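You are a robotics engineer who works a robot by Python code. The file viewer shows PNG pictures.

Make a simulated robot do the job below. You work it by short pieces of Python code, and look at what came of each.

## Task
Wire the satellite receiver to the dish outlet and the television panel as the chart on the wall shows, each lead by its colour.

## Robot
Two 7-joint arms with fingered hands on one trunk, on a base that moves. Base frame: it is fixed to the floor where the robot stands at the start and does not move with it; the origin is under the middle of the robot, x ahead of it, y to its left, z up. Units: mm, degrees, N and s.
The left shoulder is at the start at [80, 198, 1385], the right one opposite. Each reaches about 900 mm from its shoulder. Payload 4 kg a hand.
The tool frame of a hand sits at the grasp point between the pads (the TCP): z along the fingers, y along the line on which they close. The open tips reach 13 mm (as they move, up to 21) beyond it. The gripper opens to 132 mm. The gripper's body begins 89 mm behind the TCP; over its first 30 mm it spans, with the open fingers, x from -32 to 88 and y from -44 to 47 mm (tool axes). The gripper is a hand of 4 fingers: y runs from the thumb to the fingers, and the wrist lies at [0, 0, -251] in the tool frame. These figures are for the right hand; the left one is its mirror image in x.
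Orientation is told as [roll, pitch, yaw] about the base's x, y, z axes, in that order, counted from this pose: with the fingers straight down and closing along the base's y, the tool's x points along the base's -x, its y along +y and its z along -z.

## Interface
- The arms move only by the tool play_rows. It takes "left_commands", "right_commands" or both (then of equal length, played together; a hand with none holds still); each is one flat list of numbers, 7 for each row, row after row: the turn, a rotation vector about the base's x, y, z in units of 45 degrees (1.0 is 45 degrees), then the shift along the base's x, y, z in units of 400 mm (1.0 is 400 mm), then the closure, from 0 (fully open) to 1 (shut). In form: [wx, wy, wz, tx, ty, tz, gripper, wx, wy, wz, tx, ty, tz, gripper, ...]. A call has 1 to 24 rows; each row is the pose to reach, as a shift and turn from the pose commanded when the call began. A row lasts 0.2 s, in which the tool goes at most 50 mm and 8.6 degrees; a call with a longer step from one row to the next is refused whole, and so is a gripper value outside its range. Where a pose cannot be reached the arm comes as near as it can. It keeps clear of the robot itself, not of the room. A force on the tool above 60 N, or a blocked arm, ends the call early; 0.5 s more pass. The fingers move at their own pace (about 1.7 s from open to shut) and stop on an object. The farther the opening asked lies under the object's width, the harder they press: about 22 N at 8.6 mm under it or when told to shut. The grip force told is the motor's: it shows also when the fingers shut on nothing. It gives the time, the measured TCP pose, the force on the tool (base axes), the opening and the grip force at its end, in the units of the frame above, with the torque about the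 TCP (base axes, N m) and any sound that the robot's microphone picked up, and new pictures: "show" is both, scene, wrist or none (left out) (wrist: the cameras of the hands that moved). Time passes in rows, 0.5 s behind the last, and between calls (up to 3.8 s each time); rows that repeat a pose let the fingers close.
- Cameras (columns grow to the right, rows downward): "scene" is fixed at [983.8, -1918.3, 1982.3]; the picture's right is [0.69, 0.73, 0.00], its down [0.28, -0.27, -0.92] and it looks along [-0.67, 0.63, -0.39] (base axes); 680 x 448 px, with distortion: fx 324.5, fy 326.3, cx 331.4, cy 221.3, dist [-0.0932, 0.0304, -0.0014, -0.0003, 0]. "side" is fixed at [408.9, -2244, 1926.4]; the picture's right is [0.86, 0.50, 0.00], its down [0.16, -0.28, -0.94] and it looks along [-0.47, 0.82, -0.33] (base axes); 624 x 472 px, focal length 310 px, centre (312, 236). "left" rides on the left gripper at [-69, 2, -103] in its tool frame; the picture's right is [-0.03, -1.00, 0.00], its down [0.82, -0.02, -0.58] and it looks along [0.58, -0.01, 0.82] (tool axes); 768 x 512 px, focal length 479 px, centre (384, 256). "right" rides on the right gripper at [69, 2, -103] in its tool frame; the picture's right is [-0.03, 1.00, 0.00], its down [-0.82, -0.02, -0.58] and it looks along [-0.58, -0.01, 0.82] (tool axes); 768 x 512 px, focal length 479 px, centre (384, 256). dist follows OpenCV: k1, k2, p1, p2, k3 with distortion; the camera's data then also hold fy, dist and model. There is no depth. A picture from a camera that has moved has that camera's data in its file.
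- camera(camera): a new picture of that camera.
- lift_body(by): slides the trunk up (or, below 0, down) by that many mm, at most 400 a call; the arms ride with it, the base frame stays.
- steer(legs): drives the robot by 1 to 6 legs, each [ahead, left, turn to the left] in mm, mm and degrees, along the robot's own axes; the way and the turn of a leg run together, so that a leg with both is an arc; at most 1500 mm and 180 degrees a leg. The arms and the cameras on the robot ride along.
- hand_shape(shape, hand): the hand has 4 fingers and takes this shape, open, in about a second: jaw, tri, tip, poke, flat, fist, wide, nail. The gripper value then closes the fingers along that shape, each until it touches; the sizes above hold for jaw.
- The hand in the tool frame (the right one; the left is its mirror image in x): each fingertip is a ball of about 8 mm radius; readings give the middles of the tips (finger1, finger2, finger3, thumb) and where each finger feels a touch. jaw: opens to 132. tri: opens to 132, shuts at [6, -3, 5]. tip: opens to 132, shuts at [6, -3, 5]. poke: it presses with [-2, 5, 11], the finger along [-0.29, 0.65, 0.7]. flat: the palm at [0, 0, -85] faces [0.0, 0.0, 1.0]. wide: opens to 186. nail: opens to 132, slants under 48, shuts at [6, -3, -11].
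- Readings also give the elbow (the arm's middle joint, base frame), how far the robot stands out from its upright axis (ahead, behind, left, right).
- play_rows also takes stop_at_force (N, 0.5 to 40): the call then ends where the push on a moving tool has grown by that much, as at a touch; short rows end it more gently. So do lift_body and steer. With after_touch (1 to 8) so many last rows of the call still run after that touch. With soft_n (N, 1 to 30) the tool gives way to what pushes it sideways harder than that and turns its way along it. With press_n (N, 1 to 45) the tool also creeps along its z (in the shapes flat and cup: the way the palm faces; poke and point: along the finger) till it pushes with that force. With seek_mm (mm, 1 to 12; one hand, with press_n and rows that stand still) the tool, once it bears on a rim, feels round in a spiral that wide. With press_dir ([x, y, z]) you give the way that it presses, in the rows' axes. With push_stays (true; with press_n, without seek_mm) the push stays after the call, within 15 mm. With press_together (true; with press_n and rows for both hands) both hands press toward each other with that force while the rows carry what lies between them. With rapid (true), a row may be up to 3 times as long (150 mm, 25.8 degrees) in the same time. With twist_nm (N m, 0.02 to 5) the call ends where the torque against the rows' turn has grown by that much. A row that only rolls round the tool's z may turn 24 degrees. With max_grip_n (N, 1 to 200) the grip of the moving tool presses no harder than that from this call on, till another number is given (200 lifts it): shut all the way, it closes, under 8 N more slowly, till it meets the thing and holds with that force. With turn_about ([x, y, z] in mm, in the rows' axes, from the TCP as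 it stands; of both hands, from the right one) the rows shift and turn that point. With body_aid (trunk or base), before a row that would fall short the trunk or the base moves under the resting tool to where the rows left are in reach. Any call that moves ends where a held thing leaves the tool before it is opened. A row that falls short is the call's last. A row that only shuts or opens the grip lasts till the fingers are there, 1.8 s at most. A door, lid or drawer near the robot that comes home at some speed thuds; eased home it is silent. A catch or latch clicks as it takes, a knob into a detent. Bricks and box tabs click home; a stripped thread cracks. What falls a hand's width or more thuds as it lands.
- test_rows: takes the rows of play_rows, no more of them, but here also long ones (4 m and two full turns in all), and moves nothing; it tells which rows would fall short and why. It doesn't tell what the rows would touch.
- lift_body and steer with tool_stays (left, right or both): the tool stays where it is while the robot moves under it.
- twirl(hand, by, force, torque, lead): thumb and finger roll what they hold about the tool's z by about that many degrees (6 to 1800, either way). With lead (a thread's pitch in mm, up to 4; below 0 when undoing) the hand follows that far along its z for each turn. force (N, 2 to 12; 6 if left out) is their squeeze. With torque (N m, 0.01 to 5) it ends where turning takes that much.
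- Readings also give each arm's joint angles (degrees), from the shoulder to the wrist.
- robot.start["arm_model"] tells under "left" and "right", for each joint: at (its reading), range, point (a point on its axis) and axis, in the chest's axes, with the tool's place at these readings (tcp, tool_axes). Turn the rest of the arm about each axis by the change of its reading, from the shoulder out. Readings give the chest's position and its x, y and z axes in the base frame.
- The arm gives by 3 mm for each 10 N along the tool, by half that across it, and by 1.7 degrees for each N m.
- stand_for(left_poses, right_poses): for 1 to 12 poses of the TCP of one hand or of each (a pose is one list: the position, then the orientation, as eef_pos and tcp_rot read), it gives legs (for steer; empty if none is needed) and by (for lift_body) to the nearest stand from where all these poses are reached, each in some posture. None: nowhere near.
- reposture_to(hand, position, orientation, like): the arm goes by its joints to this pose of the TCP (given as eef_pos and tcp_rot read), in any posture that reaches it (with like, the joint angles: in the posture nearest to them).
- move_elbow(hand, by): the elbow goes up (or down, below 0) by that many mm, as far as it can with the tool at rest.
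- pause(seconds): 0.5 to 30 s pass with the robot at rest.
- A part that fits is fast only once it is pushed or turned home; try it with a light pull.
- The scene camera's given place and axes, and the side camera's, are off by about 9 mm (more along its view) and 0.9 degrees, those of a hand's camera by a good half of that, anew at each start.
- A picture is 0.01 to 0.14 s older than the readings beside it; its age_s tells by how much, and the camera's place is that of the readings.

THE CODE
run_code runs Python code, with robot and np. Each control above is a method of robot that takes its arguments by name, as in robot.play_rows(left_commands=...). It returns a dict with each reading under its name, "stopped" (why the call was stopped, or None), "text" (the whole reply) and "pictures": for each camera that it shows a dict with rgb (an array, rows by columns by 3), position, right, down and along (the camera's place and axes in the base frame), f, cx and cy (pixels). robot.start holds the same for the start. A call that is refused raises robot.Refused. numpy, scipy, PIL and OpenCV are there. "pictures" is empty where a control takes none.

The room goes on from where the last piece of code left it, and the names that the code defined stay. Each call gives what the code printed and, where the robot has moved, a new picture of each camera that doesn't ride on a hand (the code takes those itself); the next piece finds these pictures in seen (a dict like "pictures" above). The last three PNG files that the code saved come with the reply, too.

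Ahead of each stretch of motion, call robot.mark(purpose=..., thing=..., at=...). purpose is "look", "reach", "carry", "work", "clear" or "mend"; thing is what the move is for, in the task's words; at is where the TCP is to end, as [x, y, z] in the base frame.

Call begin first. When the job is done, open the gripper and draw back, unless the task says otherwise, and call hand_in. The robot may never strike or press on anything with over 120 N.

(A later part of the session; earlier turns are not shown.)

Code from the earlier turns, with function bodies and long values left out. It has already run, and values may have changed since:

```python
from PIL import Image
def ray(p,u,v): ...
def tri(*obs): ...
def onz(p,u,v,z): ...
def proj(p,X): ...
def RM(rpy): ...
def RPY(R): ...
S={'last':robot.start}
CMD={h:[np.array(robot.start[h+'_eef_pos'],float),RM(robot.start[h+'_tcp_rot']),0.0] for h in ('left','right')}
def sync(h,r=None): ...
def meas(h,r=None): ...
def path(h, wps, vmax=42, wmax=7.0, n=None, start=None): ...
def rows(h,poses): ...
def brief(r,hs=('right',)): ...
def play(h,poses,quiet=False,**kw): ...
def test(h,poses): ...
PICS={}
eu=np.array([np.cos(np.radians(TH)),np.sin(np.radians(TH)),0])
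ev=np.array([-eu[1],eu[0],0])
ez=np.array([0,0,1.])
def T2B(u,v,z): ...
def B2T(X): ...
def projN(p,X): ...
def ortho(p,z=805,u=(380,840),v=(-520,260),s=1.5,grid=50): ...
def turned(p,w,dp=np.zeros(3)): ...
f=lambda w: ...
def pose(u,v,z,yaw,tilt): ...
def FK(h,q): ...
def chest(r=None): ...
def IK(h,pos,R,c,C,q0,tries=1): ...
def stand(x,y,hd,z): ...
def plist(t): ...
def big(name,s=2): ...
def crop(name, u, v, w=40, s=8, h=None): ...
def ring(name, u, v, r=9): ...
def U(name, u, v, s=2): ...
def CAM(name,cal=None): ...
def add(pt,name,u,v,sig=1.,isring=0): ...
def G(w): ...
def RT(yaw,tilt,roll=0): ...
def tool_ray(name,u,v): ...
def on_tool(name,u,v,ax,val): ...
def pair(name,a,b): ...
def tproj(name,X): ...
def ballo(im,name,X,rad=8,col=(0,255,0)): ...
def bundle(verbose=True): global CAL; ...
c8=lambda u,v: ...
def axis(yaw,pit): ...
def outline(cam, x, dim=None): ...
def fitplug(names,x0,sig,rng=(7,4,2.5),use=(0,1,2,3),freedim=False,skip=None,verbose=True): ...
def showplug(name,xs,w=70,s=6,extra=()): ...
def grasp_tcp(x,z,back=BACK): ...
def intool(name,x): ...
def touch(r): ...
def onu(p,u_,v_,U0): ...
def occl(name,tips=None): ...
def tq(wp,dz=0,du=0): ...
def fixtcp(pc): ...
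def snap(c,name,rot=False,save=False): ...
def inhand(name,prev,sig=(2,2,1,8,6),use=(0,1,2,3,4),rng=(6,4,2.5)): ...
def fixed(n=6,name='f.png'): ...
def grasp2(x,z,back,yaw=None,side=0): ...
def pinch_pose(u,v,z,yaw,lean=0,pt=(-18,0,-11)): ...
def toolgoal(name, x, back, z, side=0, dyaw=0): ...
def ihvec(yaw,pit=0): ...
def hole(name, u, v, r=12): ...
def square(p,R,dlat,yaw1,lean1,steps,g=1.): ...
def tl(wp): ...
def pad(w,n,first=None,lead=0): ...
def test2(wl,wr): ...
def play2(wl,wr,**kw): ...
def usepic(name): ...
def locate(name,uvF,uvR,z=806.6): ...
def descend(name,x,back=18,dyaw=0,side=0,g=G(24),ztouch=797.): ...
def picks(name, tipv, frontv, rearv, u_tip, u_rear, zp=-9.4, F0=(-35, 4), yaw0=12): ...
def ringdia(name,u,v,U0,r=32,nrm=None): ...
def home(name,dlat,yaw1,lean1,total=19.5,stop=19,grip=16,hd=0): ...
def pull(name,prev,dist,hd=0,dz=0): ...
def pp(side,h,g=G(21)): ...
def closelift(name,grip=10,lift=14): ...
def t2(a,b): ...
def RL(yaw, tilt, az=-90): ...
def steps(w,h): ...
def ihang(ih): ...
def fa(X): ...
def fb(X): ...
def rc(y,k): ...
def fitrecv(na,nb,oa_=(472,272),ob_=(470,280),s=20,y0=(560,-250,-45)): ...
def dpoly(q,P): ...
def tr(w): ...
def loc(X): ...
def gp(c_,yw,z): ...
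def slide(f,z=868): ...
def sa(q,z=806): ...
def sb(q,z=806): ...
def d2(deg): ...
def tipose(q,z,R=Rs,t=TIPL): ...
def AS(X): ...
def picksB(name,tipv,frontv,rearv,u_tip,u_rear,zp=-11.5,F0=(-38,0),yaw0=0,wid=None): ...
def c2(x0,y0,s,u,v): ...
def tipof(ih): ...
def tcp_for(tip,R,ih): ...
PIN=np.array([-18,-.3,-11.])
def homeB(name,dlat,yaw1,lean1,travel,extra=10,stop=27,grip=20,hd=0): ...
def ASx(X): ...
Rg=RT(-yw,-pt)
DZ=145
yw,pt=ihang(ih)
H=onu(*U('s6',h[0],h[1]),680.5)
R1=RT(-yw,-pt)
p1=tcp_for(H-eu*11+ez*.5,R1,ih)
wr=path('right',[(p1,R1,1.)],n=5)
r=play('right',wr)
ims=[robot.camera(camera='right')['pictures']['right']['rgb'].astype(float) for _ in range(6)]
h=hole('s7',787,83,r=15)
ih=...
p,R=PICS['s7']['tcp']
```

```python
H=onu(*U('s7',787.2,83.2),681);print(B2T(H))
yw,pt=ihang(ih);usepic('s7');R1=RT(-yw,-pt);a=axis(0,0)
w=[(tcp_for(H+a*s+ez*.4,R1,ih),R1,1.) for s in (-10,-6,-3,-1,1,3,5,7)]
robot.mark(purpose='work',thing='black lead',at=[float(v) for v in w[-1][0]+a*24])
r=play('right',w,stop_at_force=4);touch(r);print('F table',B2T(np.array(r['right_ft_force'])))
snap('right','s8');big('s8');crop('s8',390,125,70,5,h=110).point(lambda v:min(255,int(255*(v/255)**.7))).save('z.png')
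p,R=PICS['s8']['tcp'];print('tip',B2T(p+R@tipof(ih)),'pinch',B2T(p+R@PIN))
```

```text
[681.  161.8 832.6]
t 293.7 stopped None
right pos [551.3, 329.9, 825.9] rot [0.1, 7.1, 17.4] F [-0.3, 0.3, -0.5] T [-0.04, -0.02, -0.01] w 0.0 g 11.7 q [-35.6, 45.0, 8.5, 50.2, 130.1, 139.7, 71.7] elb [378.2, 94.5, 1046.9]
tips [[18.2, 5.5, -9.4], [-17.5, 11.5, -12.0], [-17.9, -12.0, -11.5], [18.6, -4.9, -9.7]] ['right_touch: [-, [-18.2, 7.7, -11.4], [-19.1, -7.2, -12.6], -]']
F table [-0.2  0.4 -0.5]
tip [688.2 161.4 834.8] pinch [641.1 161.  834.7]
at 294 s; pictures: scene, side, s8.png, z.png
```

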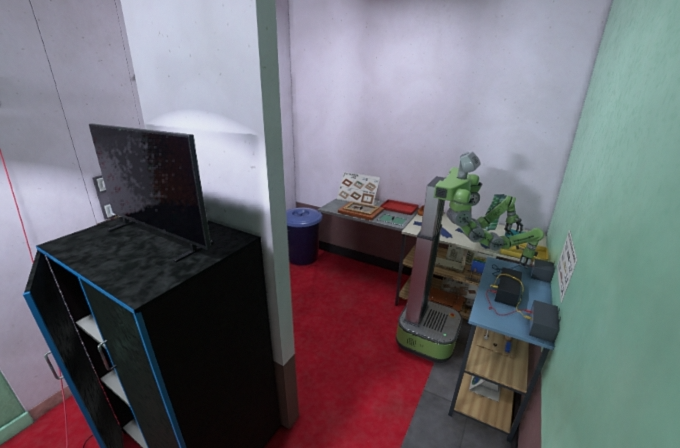

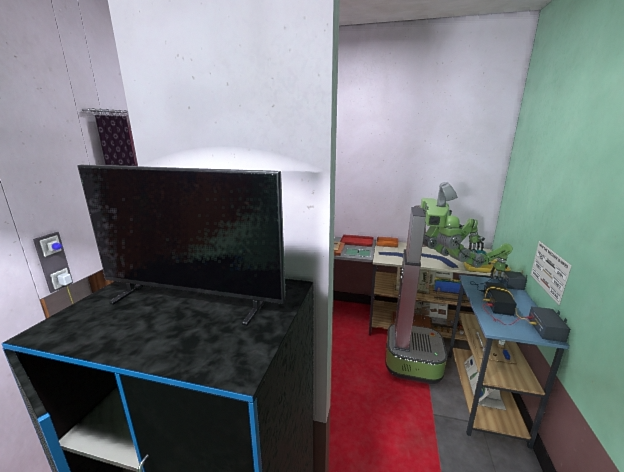

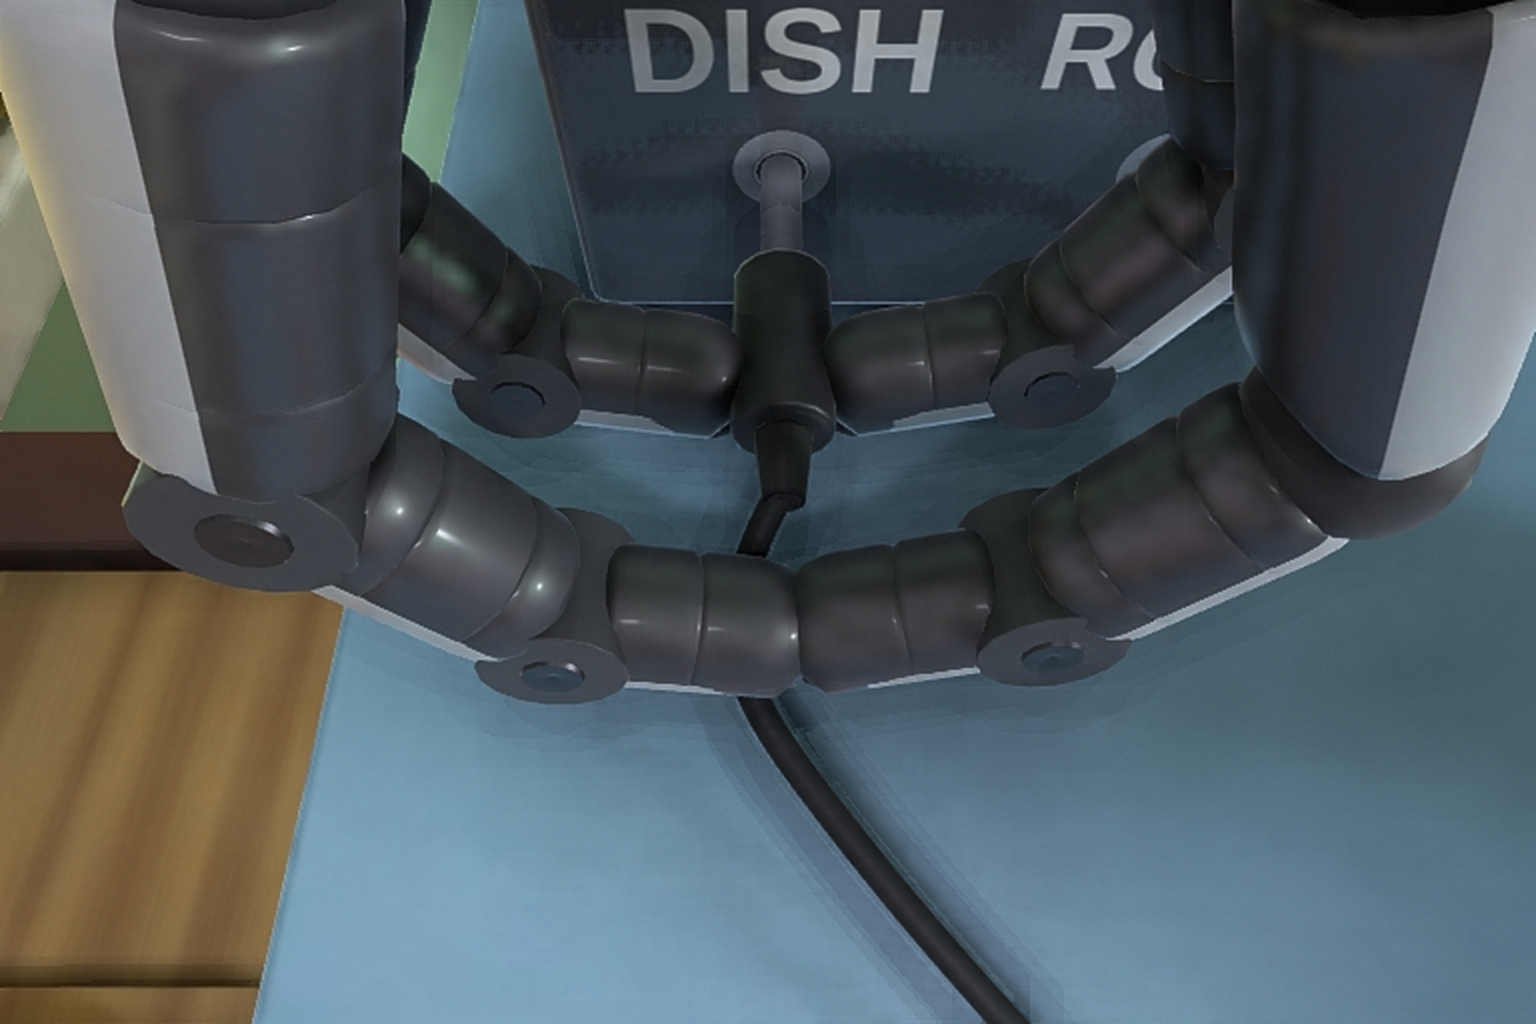

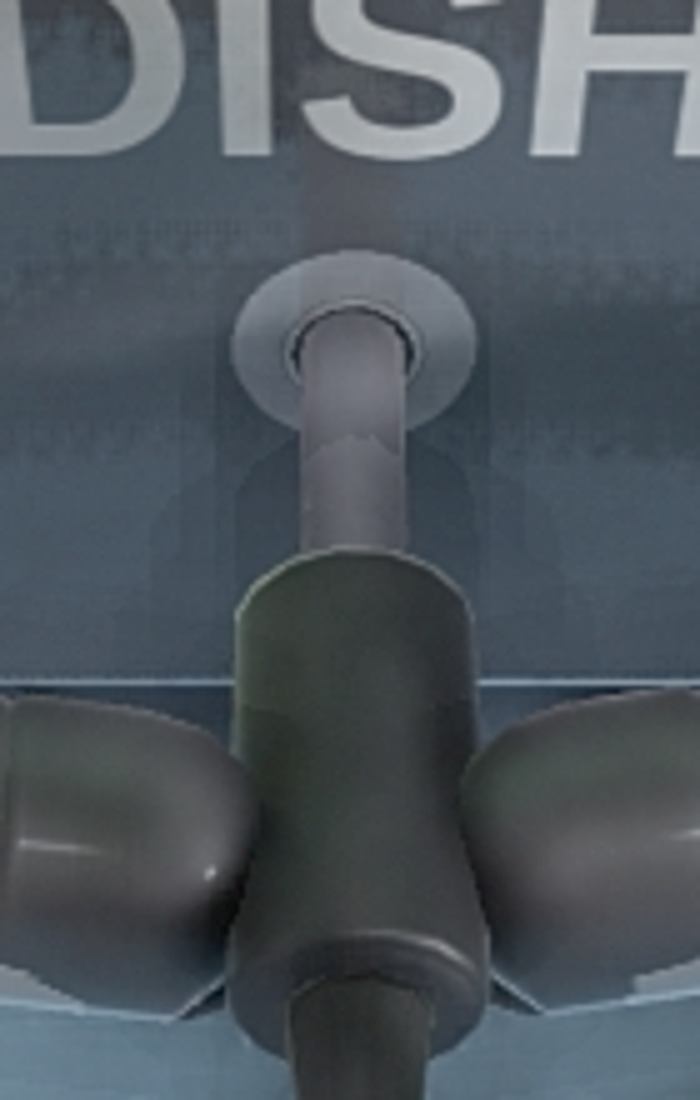

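```python
p,R,_=CMD['right'];t=tr([(p+eu*35,RT(1,-2.5),1.)]);print(t)
if t.startswith('every'):
    r=homeB('s9',ev*0+ez*0,0.8,2.5,travel=23,extra=10.5,hd=0)
```

```text
every row is in reach
t 297.7 stopped None
right pos [576.3, 338.2, 823.1] rot [0.1, 2.7, 17.0] F [-19.7, -7.2, 1.9] T [0.08, -0.21, 0.0] w 0.0 g 20.2 q [-35.1, 48.6, 4.6, 48.5, 134.4, 129.7, 77.7] elb [381.1, 95.8, 1051.9]
tips [[18.4, 2.7, -9.1], [-17.5, 11.5, -12.0], [-17.9, -12.0, -11.5], [18.6, -4.9, -9.7]] ['right_touch: [-, [-17.9, 6.9, -12.5], [-18.6, -6.8, -11.7], -]', 'heard: snap']
F table [-20.9  -1.3   1.9] [655.4 161.3 822.8] [648.3 161.7 823.1]
at 298 s; pictures: scene, side, s9.png, z.png
```

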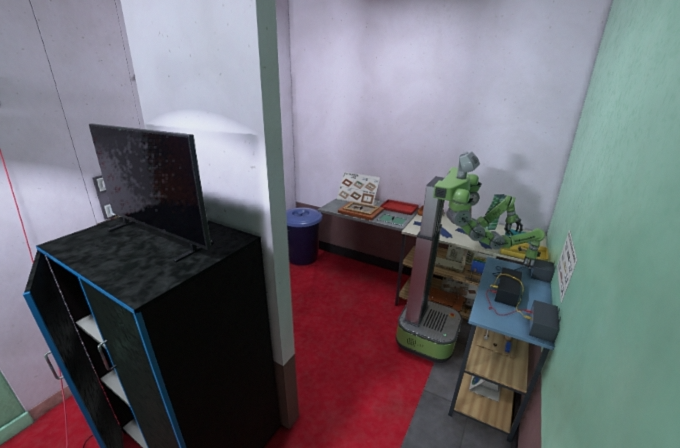

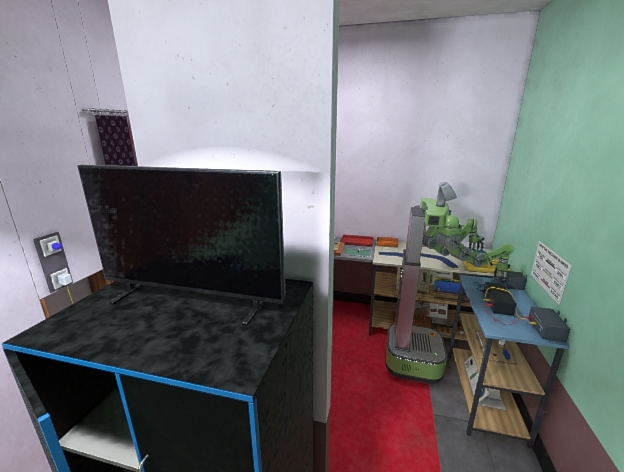

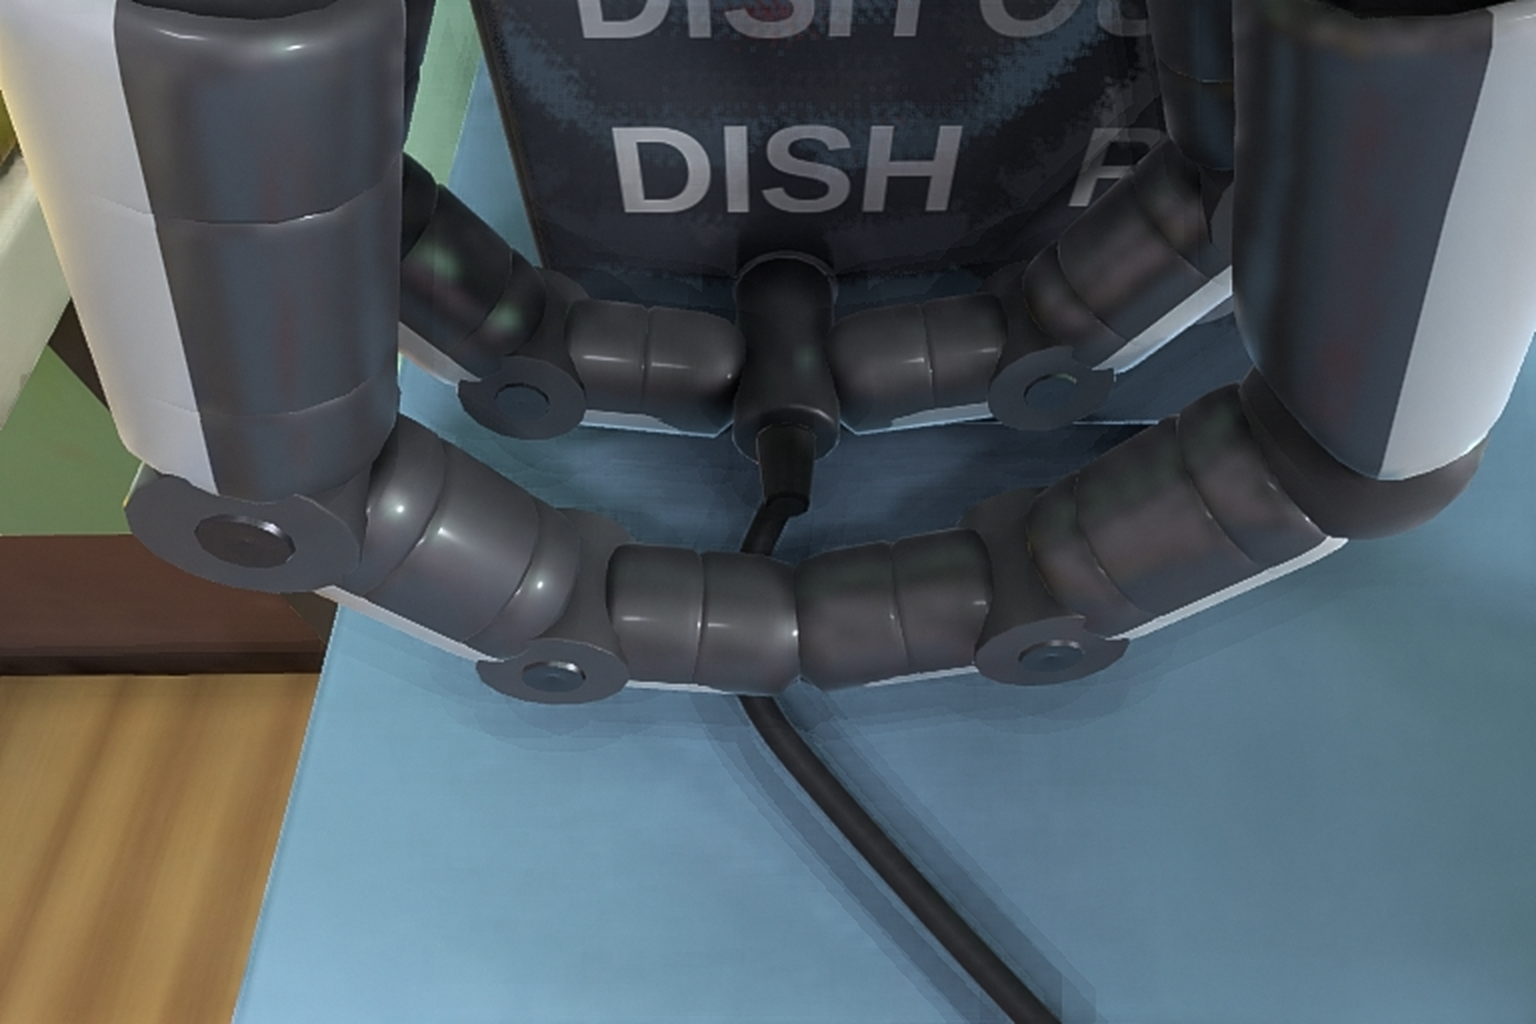

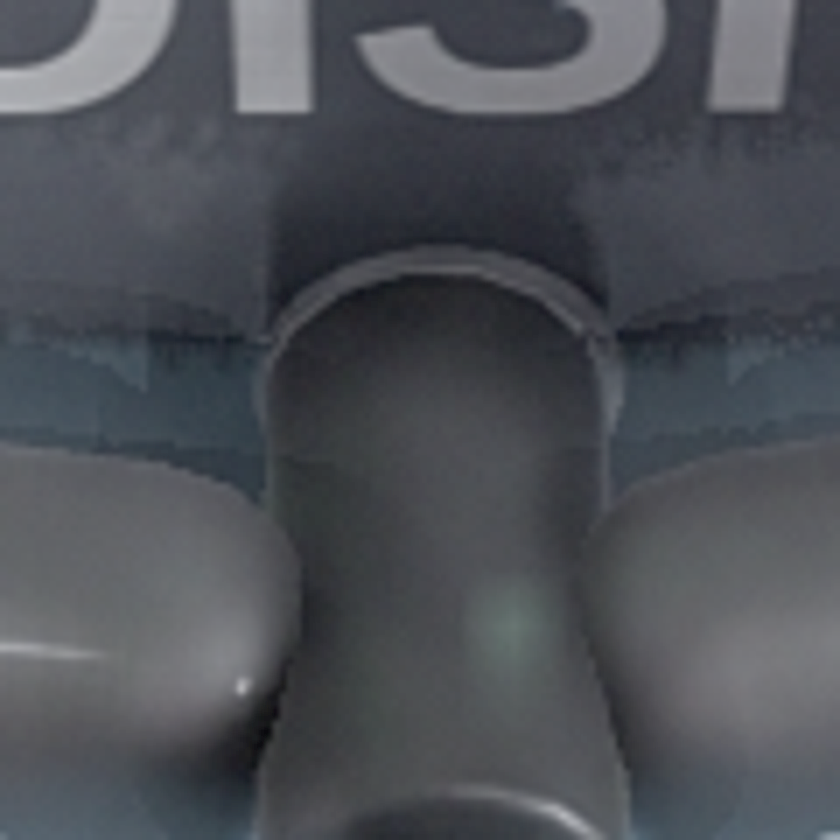

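```python
r=pull('s10','s9',11.8,hd=0,dz=0)
Image.open('z.png').point(lambda v:min(255,int(255*(v/255)**.6))).save('z.png');fixed(12)
im=np.hstack([np.array(crop('n0',235,350,45,6,h=45)),np.array(crop('n0',215,470,45,6,h=42).resize((540,540))),np.array(crop('n0',625,265,45,6,h=45))]);Image.fromarray(im).save('z2.png')
```

```text
t 299.0 stopped None
right pos [575.3, 336.9, 822.2] rot [0.0, 2.6, 17.1] F [3.4, 1.2, -1.4] T [-0.04, 0.09, 0.01] w 0.0 g 20.2 q [-35.4, 46.4, 6.4, 50.6, 132.5, 132.2, 76.3] elb [378.7, 94.0, 1047.4]
tips [[18.4, 2.7, -9.1], [-17.5, 11.5, -12.0], [-17.9, -12.0, -11.5], [18.6, -4.9, -9.7]] ['left_mean force: [0.32, -0.17, -0.06]', 'right_mean force: [2.43, 1.49, -1.31]', 'right_touch: [-, [-18.5, 7.0, -11.9], [-19.0, -7.2, -12.3], -]']
F table [ 3.6  0.2 -1.4]
at 299 s; pictures: scene, side, z.png, f.png, z2.png
```

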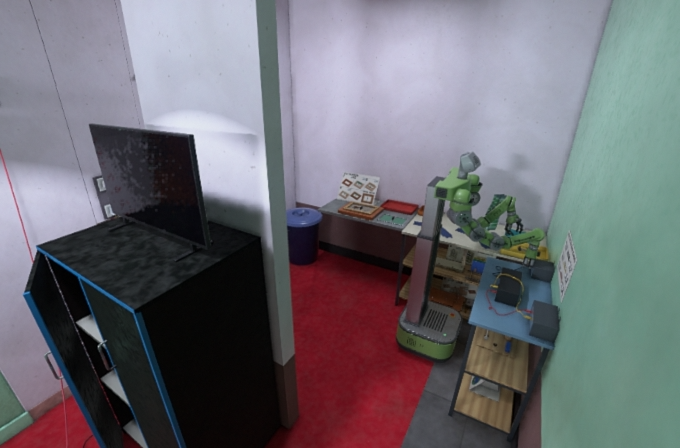

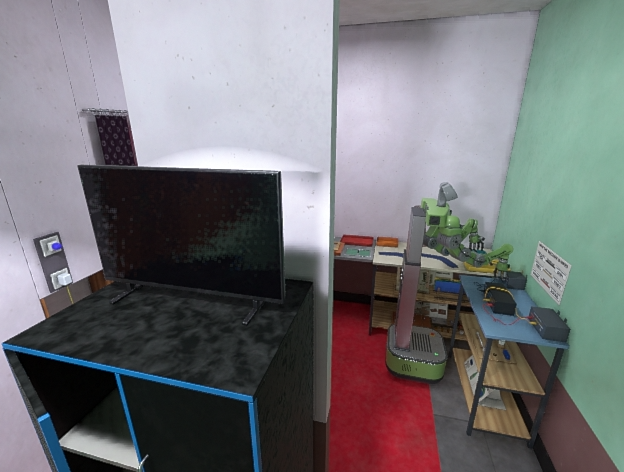

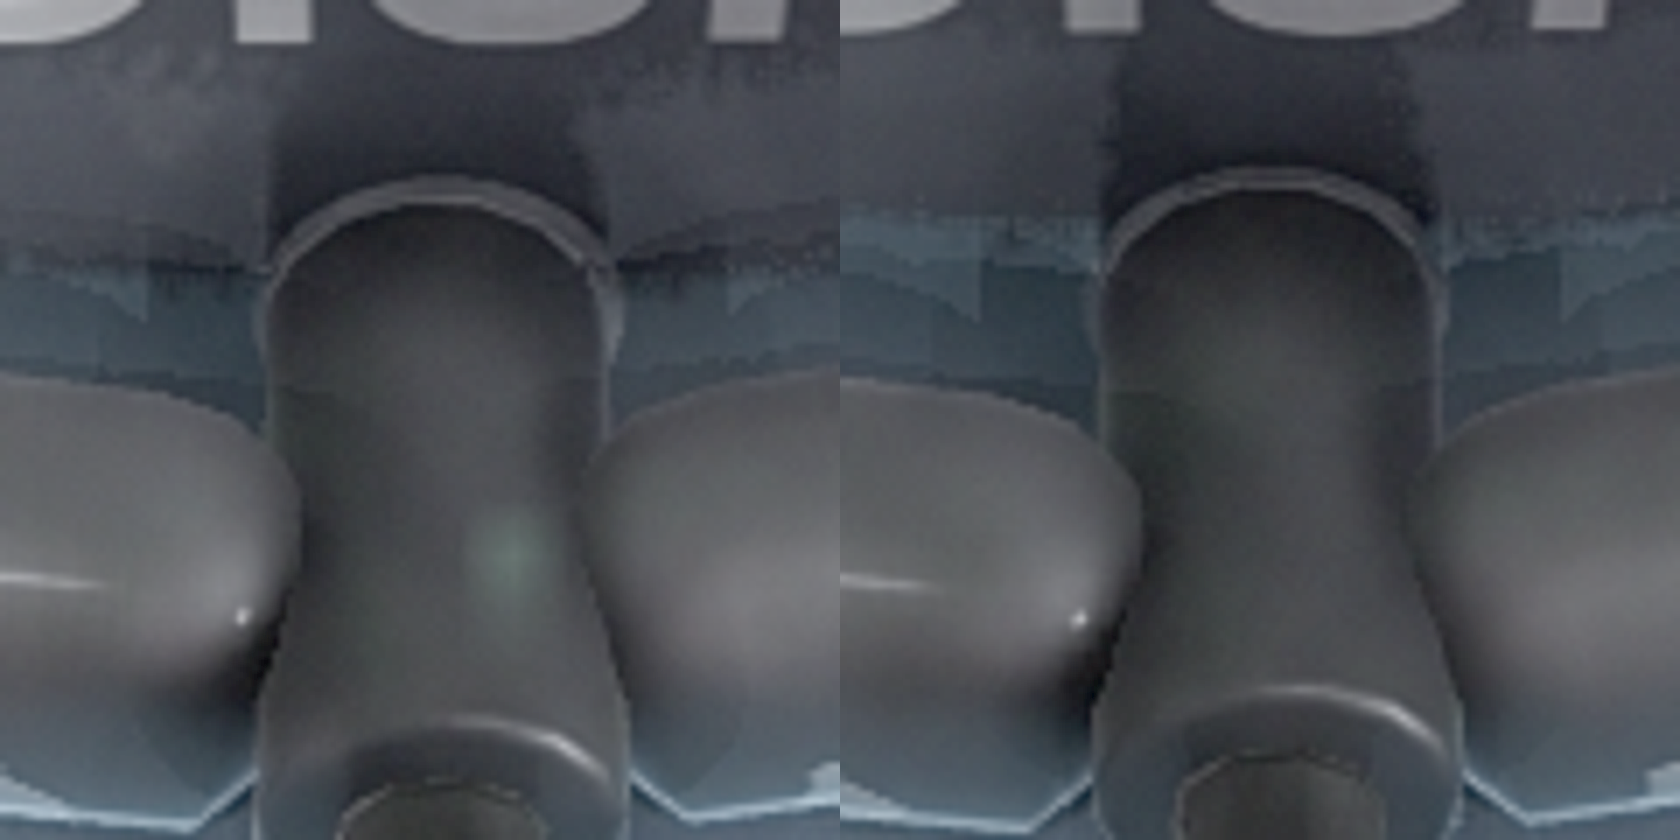

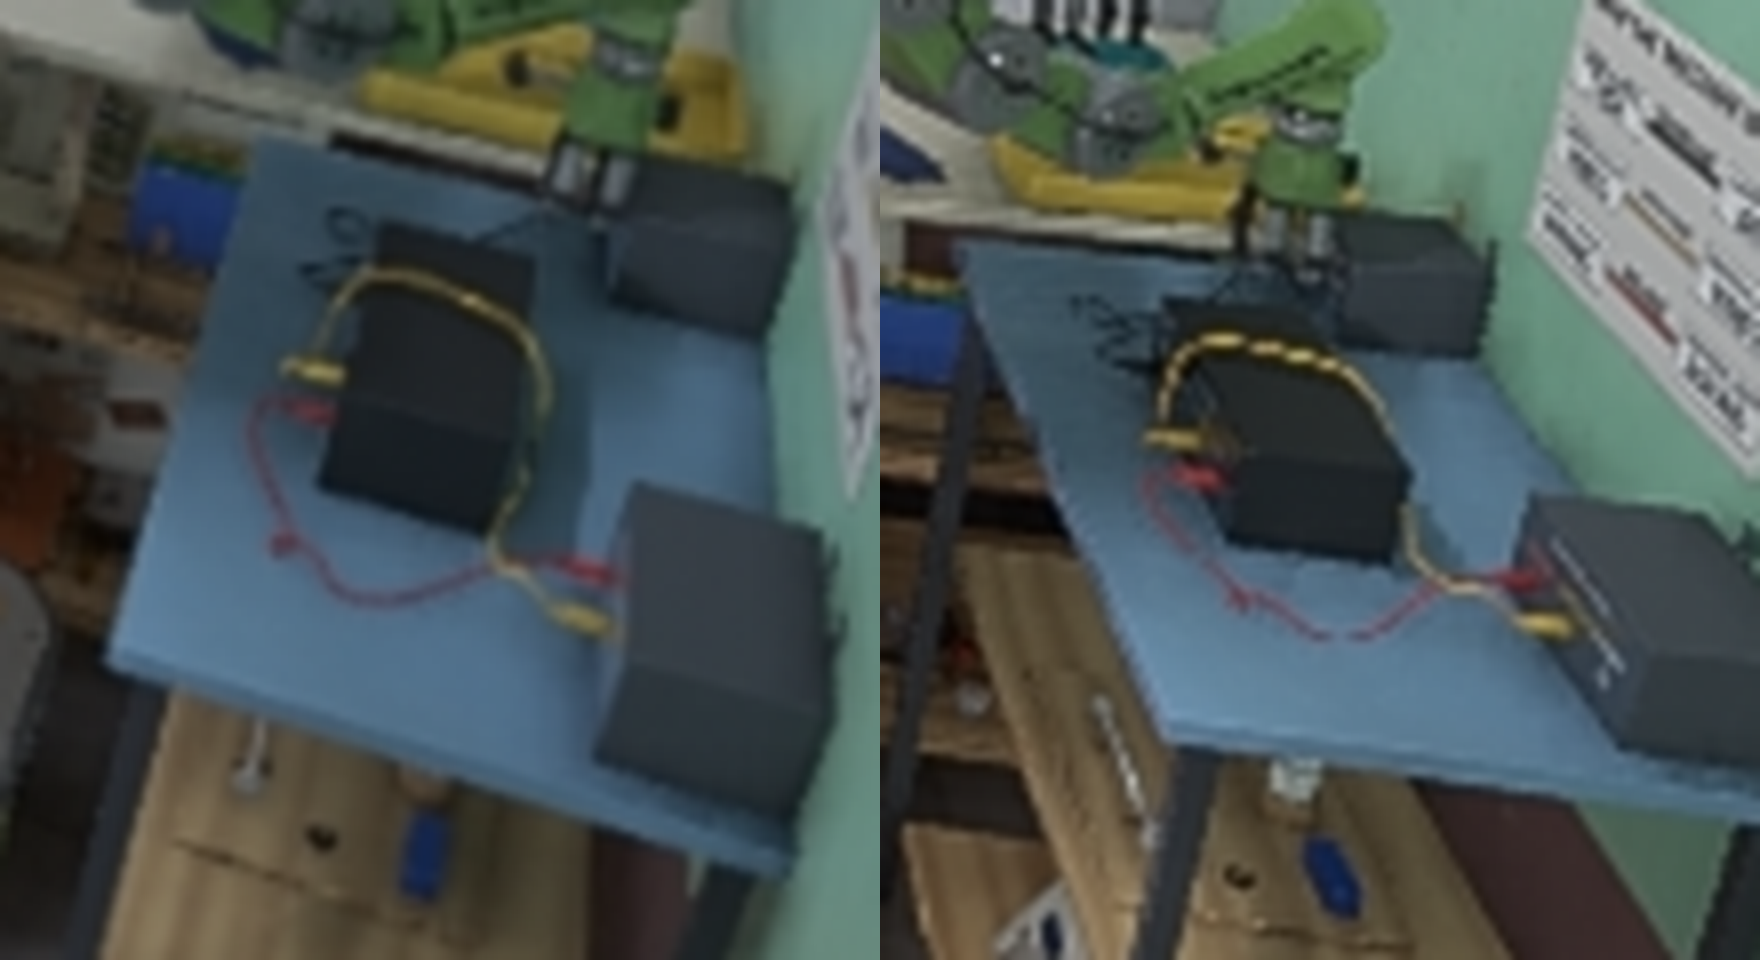

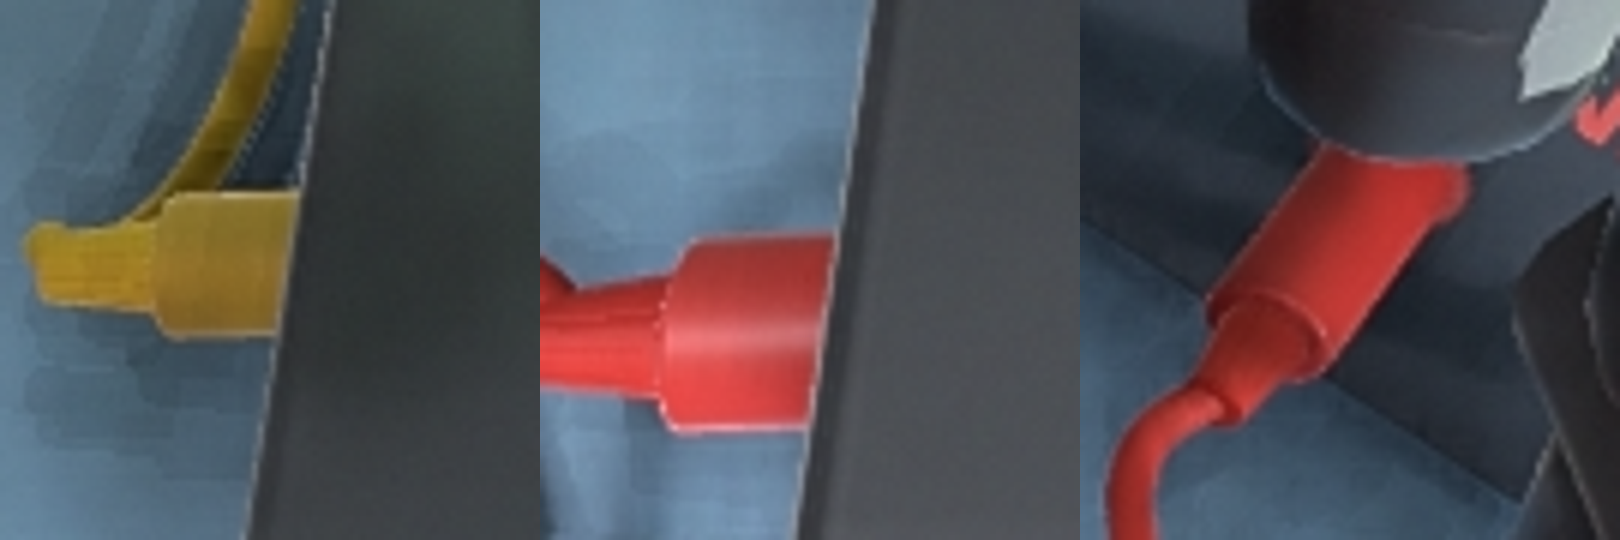

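```python
p,R,_=CMD['right'];g=G(28)
robot.mark(purpose='clear',thing='black lead',at=[float(v) for v in T2B(425,-200,950)])
r=play('right',[(p,R,g)])
r=play('right',[(p+ez*6-eu*1,R,g),(p+ez*18-eu*5,R,g),(p+ez*32-eu*14,R,G(34)),(p+ez*40-eu*26,R,G(44))]);touch(r)
r=robot.lift_body(by=DZ);S['last']=r;print(r['stopped']);sync('left');sync('right');brief(r,('left','right'))
for P,ti in (((425,-205,950),0),((435,-205,945),0),((440,-205,935),0),((450,-205,940),0)):
    wr=path('right',[(T2B(520,0,985),RT(-3,0),G(110)),(T2B(*P),RT(-8,ti),0.)],n=14)
    t=tr(wr);print(P,t)
    if t.startswith('every'): break
if t.startswith('every'):
    r=play('right',wr);touch(r)
    ims=[robot.camera(camera='right')['pictures']['right']['rgb'].astype(float) for _ in range(6)]
    snap('right','t0');PICS['t0']['rgb']=np.mean(ims,0).astype(np.uint8);big('t0');fixed(12)
```

```text
t 300.2 stopped None
right pos [572.8, 337.1, 824.1] rot [0.0, 2.6, 17.1] F [0.1, 0.0, 0.6] T [0.01, 0.0, 0.01] w 27.7 g 0.0 q [-35.5, 46.2, 6.5, 50.8, 132.4, 132.3, 76.3] elb [379.2, 91.3, 1046.5]
t 301.5 stopped None
right pos [549.0, 329.4, 864.1] rot [0.1, 2.3, 17.0] F [0.7, 0.5, -0.3] T [-0.03, -0.02, 0.01] w 40.5 g 0.0 q [-37.0, 38.1, 18.1, 56.1, 120.0, 149.2, 65.5] elb [363.8, 89.2, 1037.6]
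tips [[18.1, 30.3, -10.3], [-18.0, 30.1, -9.9], [-17.6, -29.0, -10.8], [17.9, -29.8, -11.6]] []
None
t 303.7 stopped None
left pos [395.9, 534.2, 1105.5] rot [18.1, -8.1, -34.9] F [-0.6, 0.4, 0.2] T [0.0, -0.01, 0.0] w 46.1 g 0.0 q [31.2, -29.3, 79.1, 86.7, 118.0, 157.5, 124.6] elb [143.5, 307.8, 1150.0]
right pos [548.6, 329.0, 1007.2] rot [0.2, 2.4, 17.1] F [-0.3, -0.2, -0.6] T [-0.01, -0.02, -0.01] w 41.8 g 0.0 q [-37.1, 36.8, 20.8, 54.8, 119.5, 149.9, 65.0] elb [359.9, 86.6, 1182.7]
(425, -205, 950) every row is in reach
t 308.3 stopped None
right pos [465.0, -76.3, 950.5] rot [0.1, -0.1, 8.4] F [-1.5, -0.2, 0.8] T [0.0, -0.01, -0.04] w 131.8 g 0.1 q [6.6, -44.8, 58.2, 102.8, 114.4, 154.7, 25.4] elb [163.5, -131.3, 1104.8]
tips [[18.0, 74.0, 5.8], [-17.4, 74.5, 5.1], [-18.3, -74.1, 6.0], [17.5, -74.1, 5.6]] []
at 308 s; pictures: scene, side, t0.png, f.png
```

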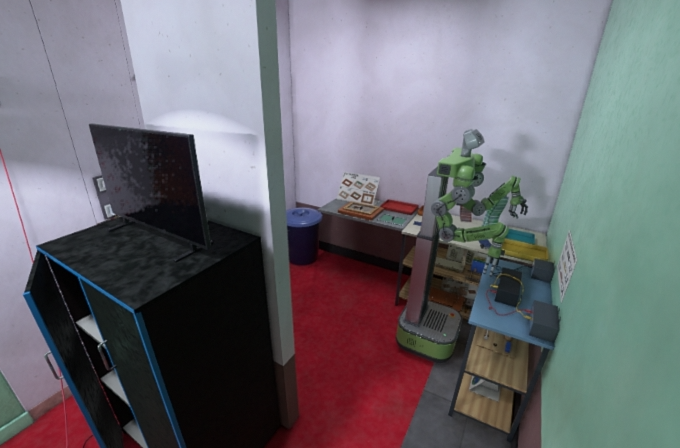

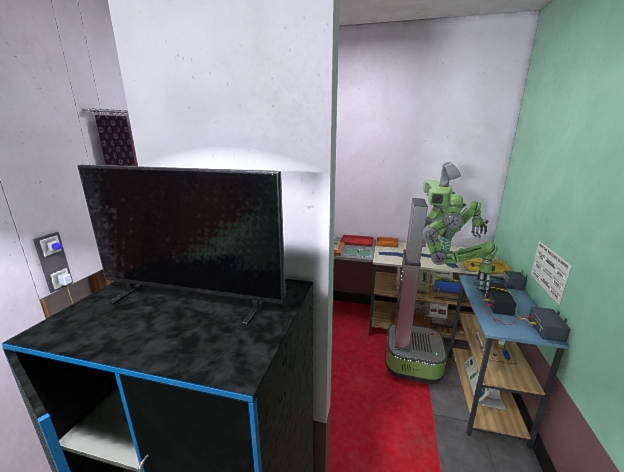

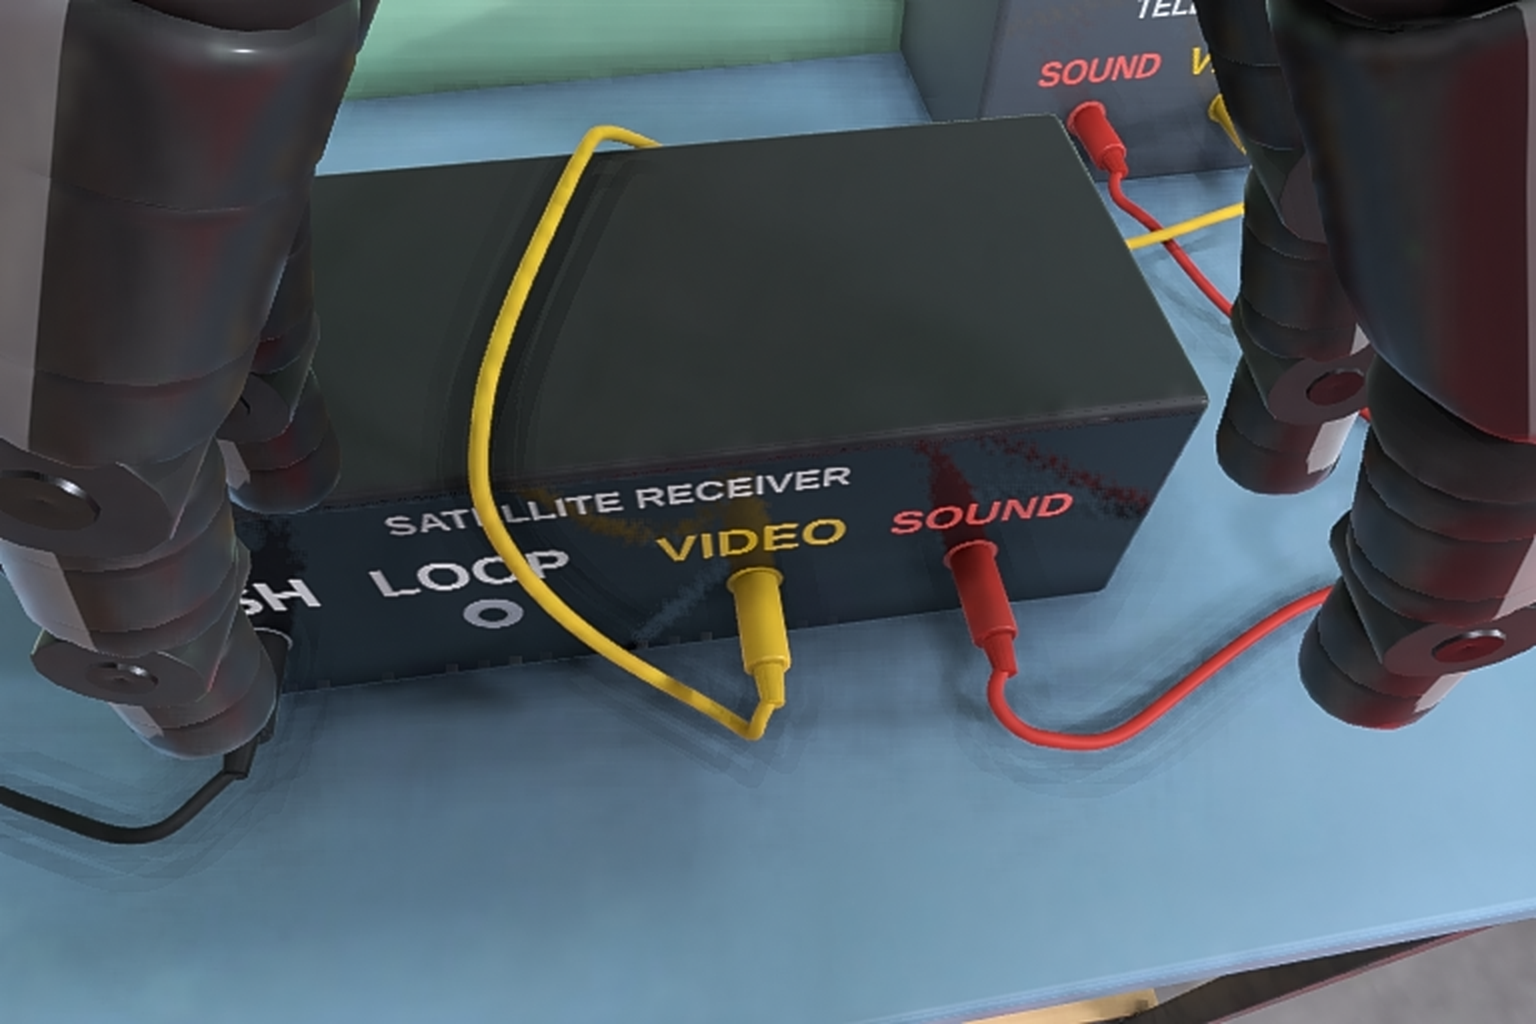

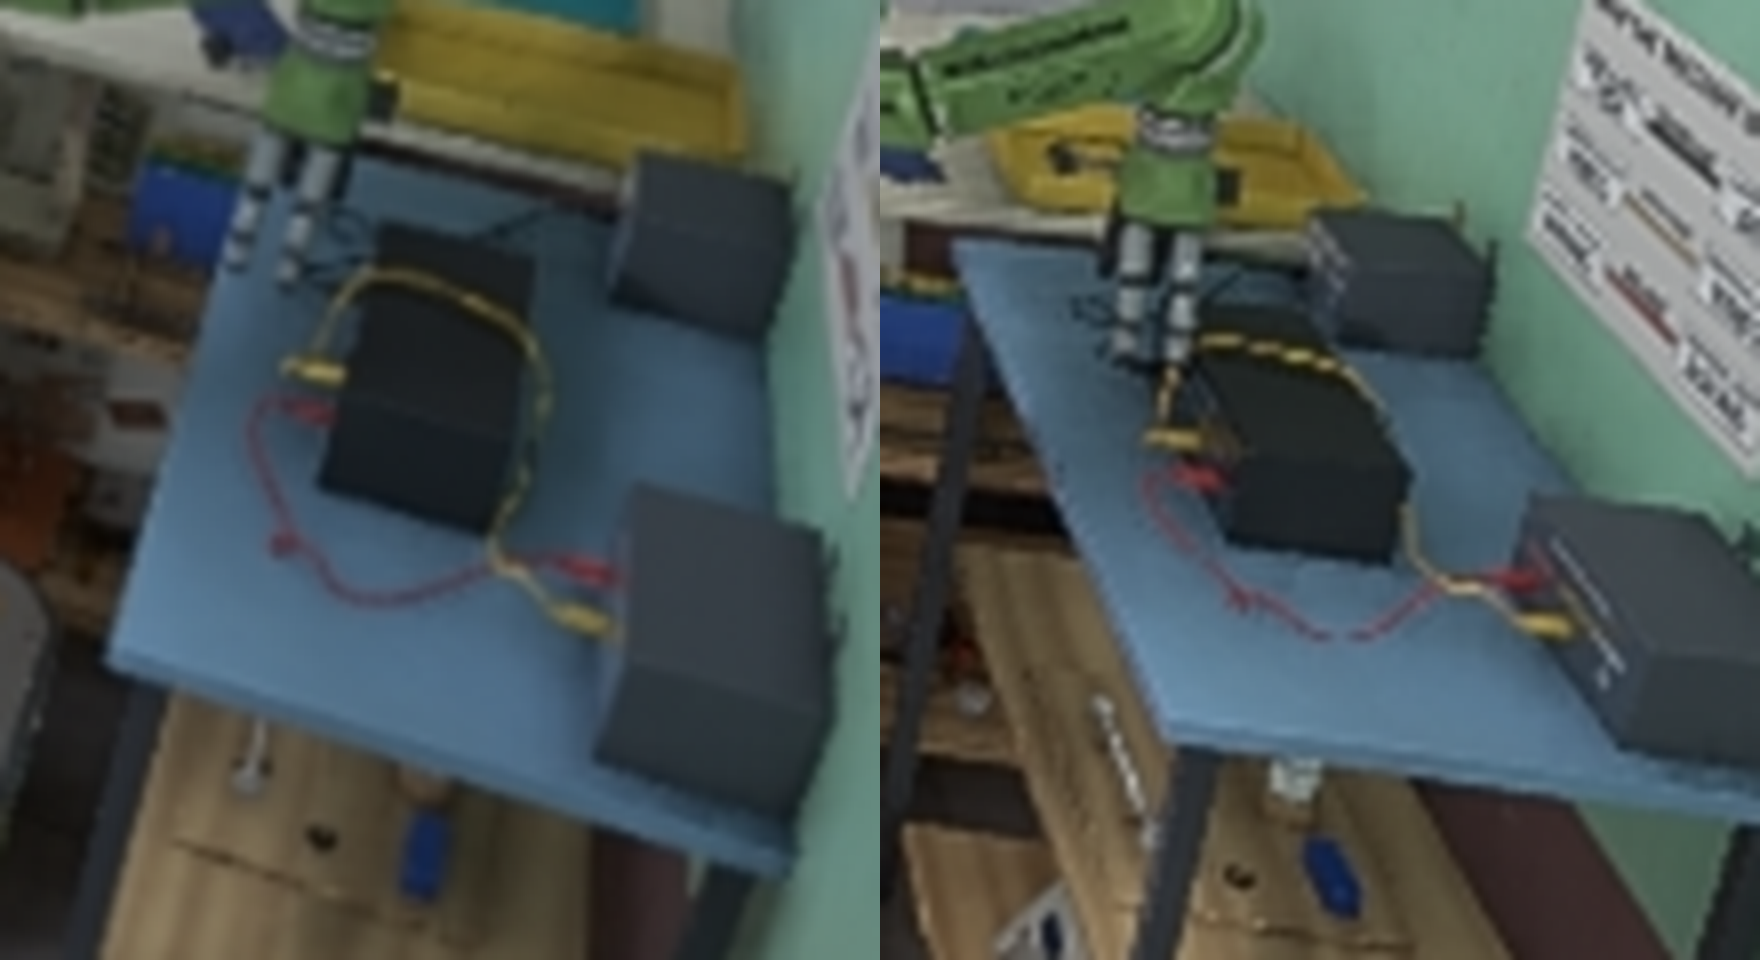

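```python
from PIL import Image
outs=[]
for c in ['scene','side','right']:
    r=robot.camera(camera=c)
    p=r['pictures'][c]
    im=Image.fromarray(np.asarray(p['rgb']).astype('uint8'))
    im=im.resize((im.width*2,im.height*2),Image.LANCZOS)
    im.save(f'final_{c}.png')
print(r['text'][:1500])
```

```text
taken
at 308 s; pictures: final_scene.png, final_side.png, final_right.png
```

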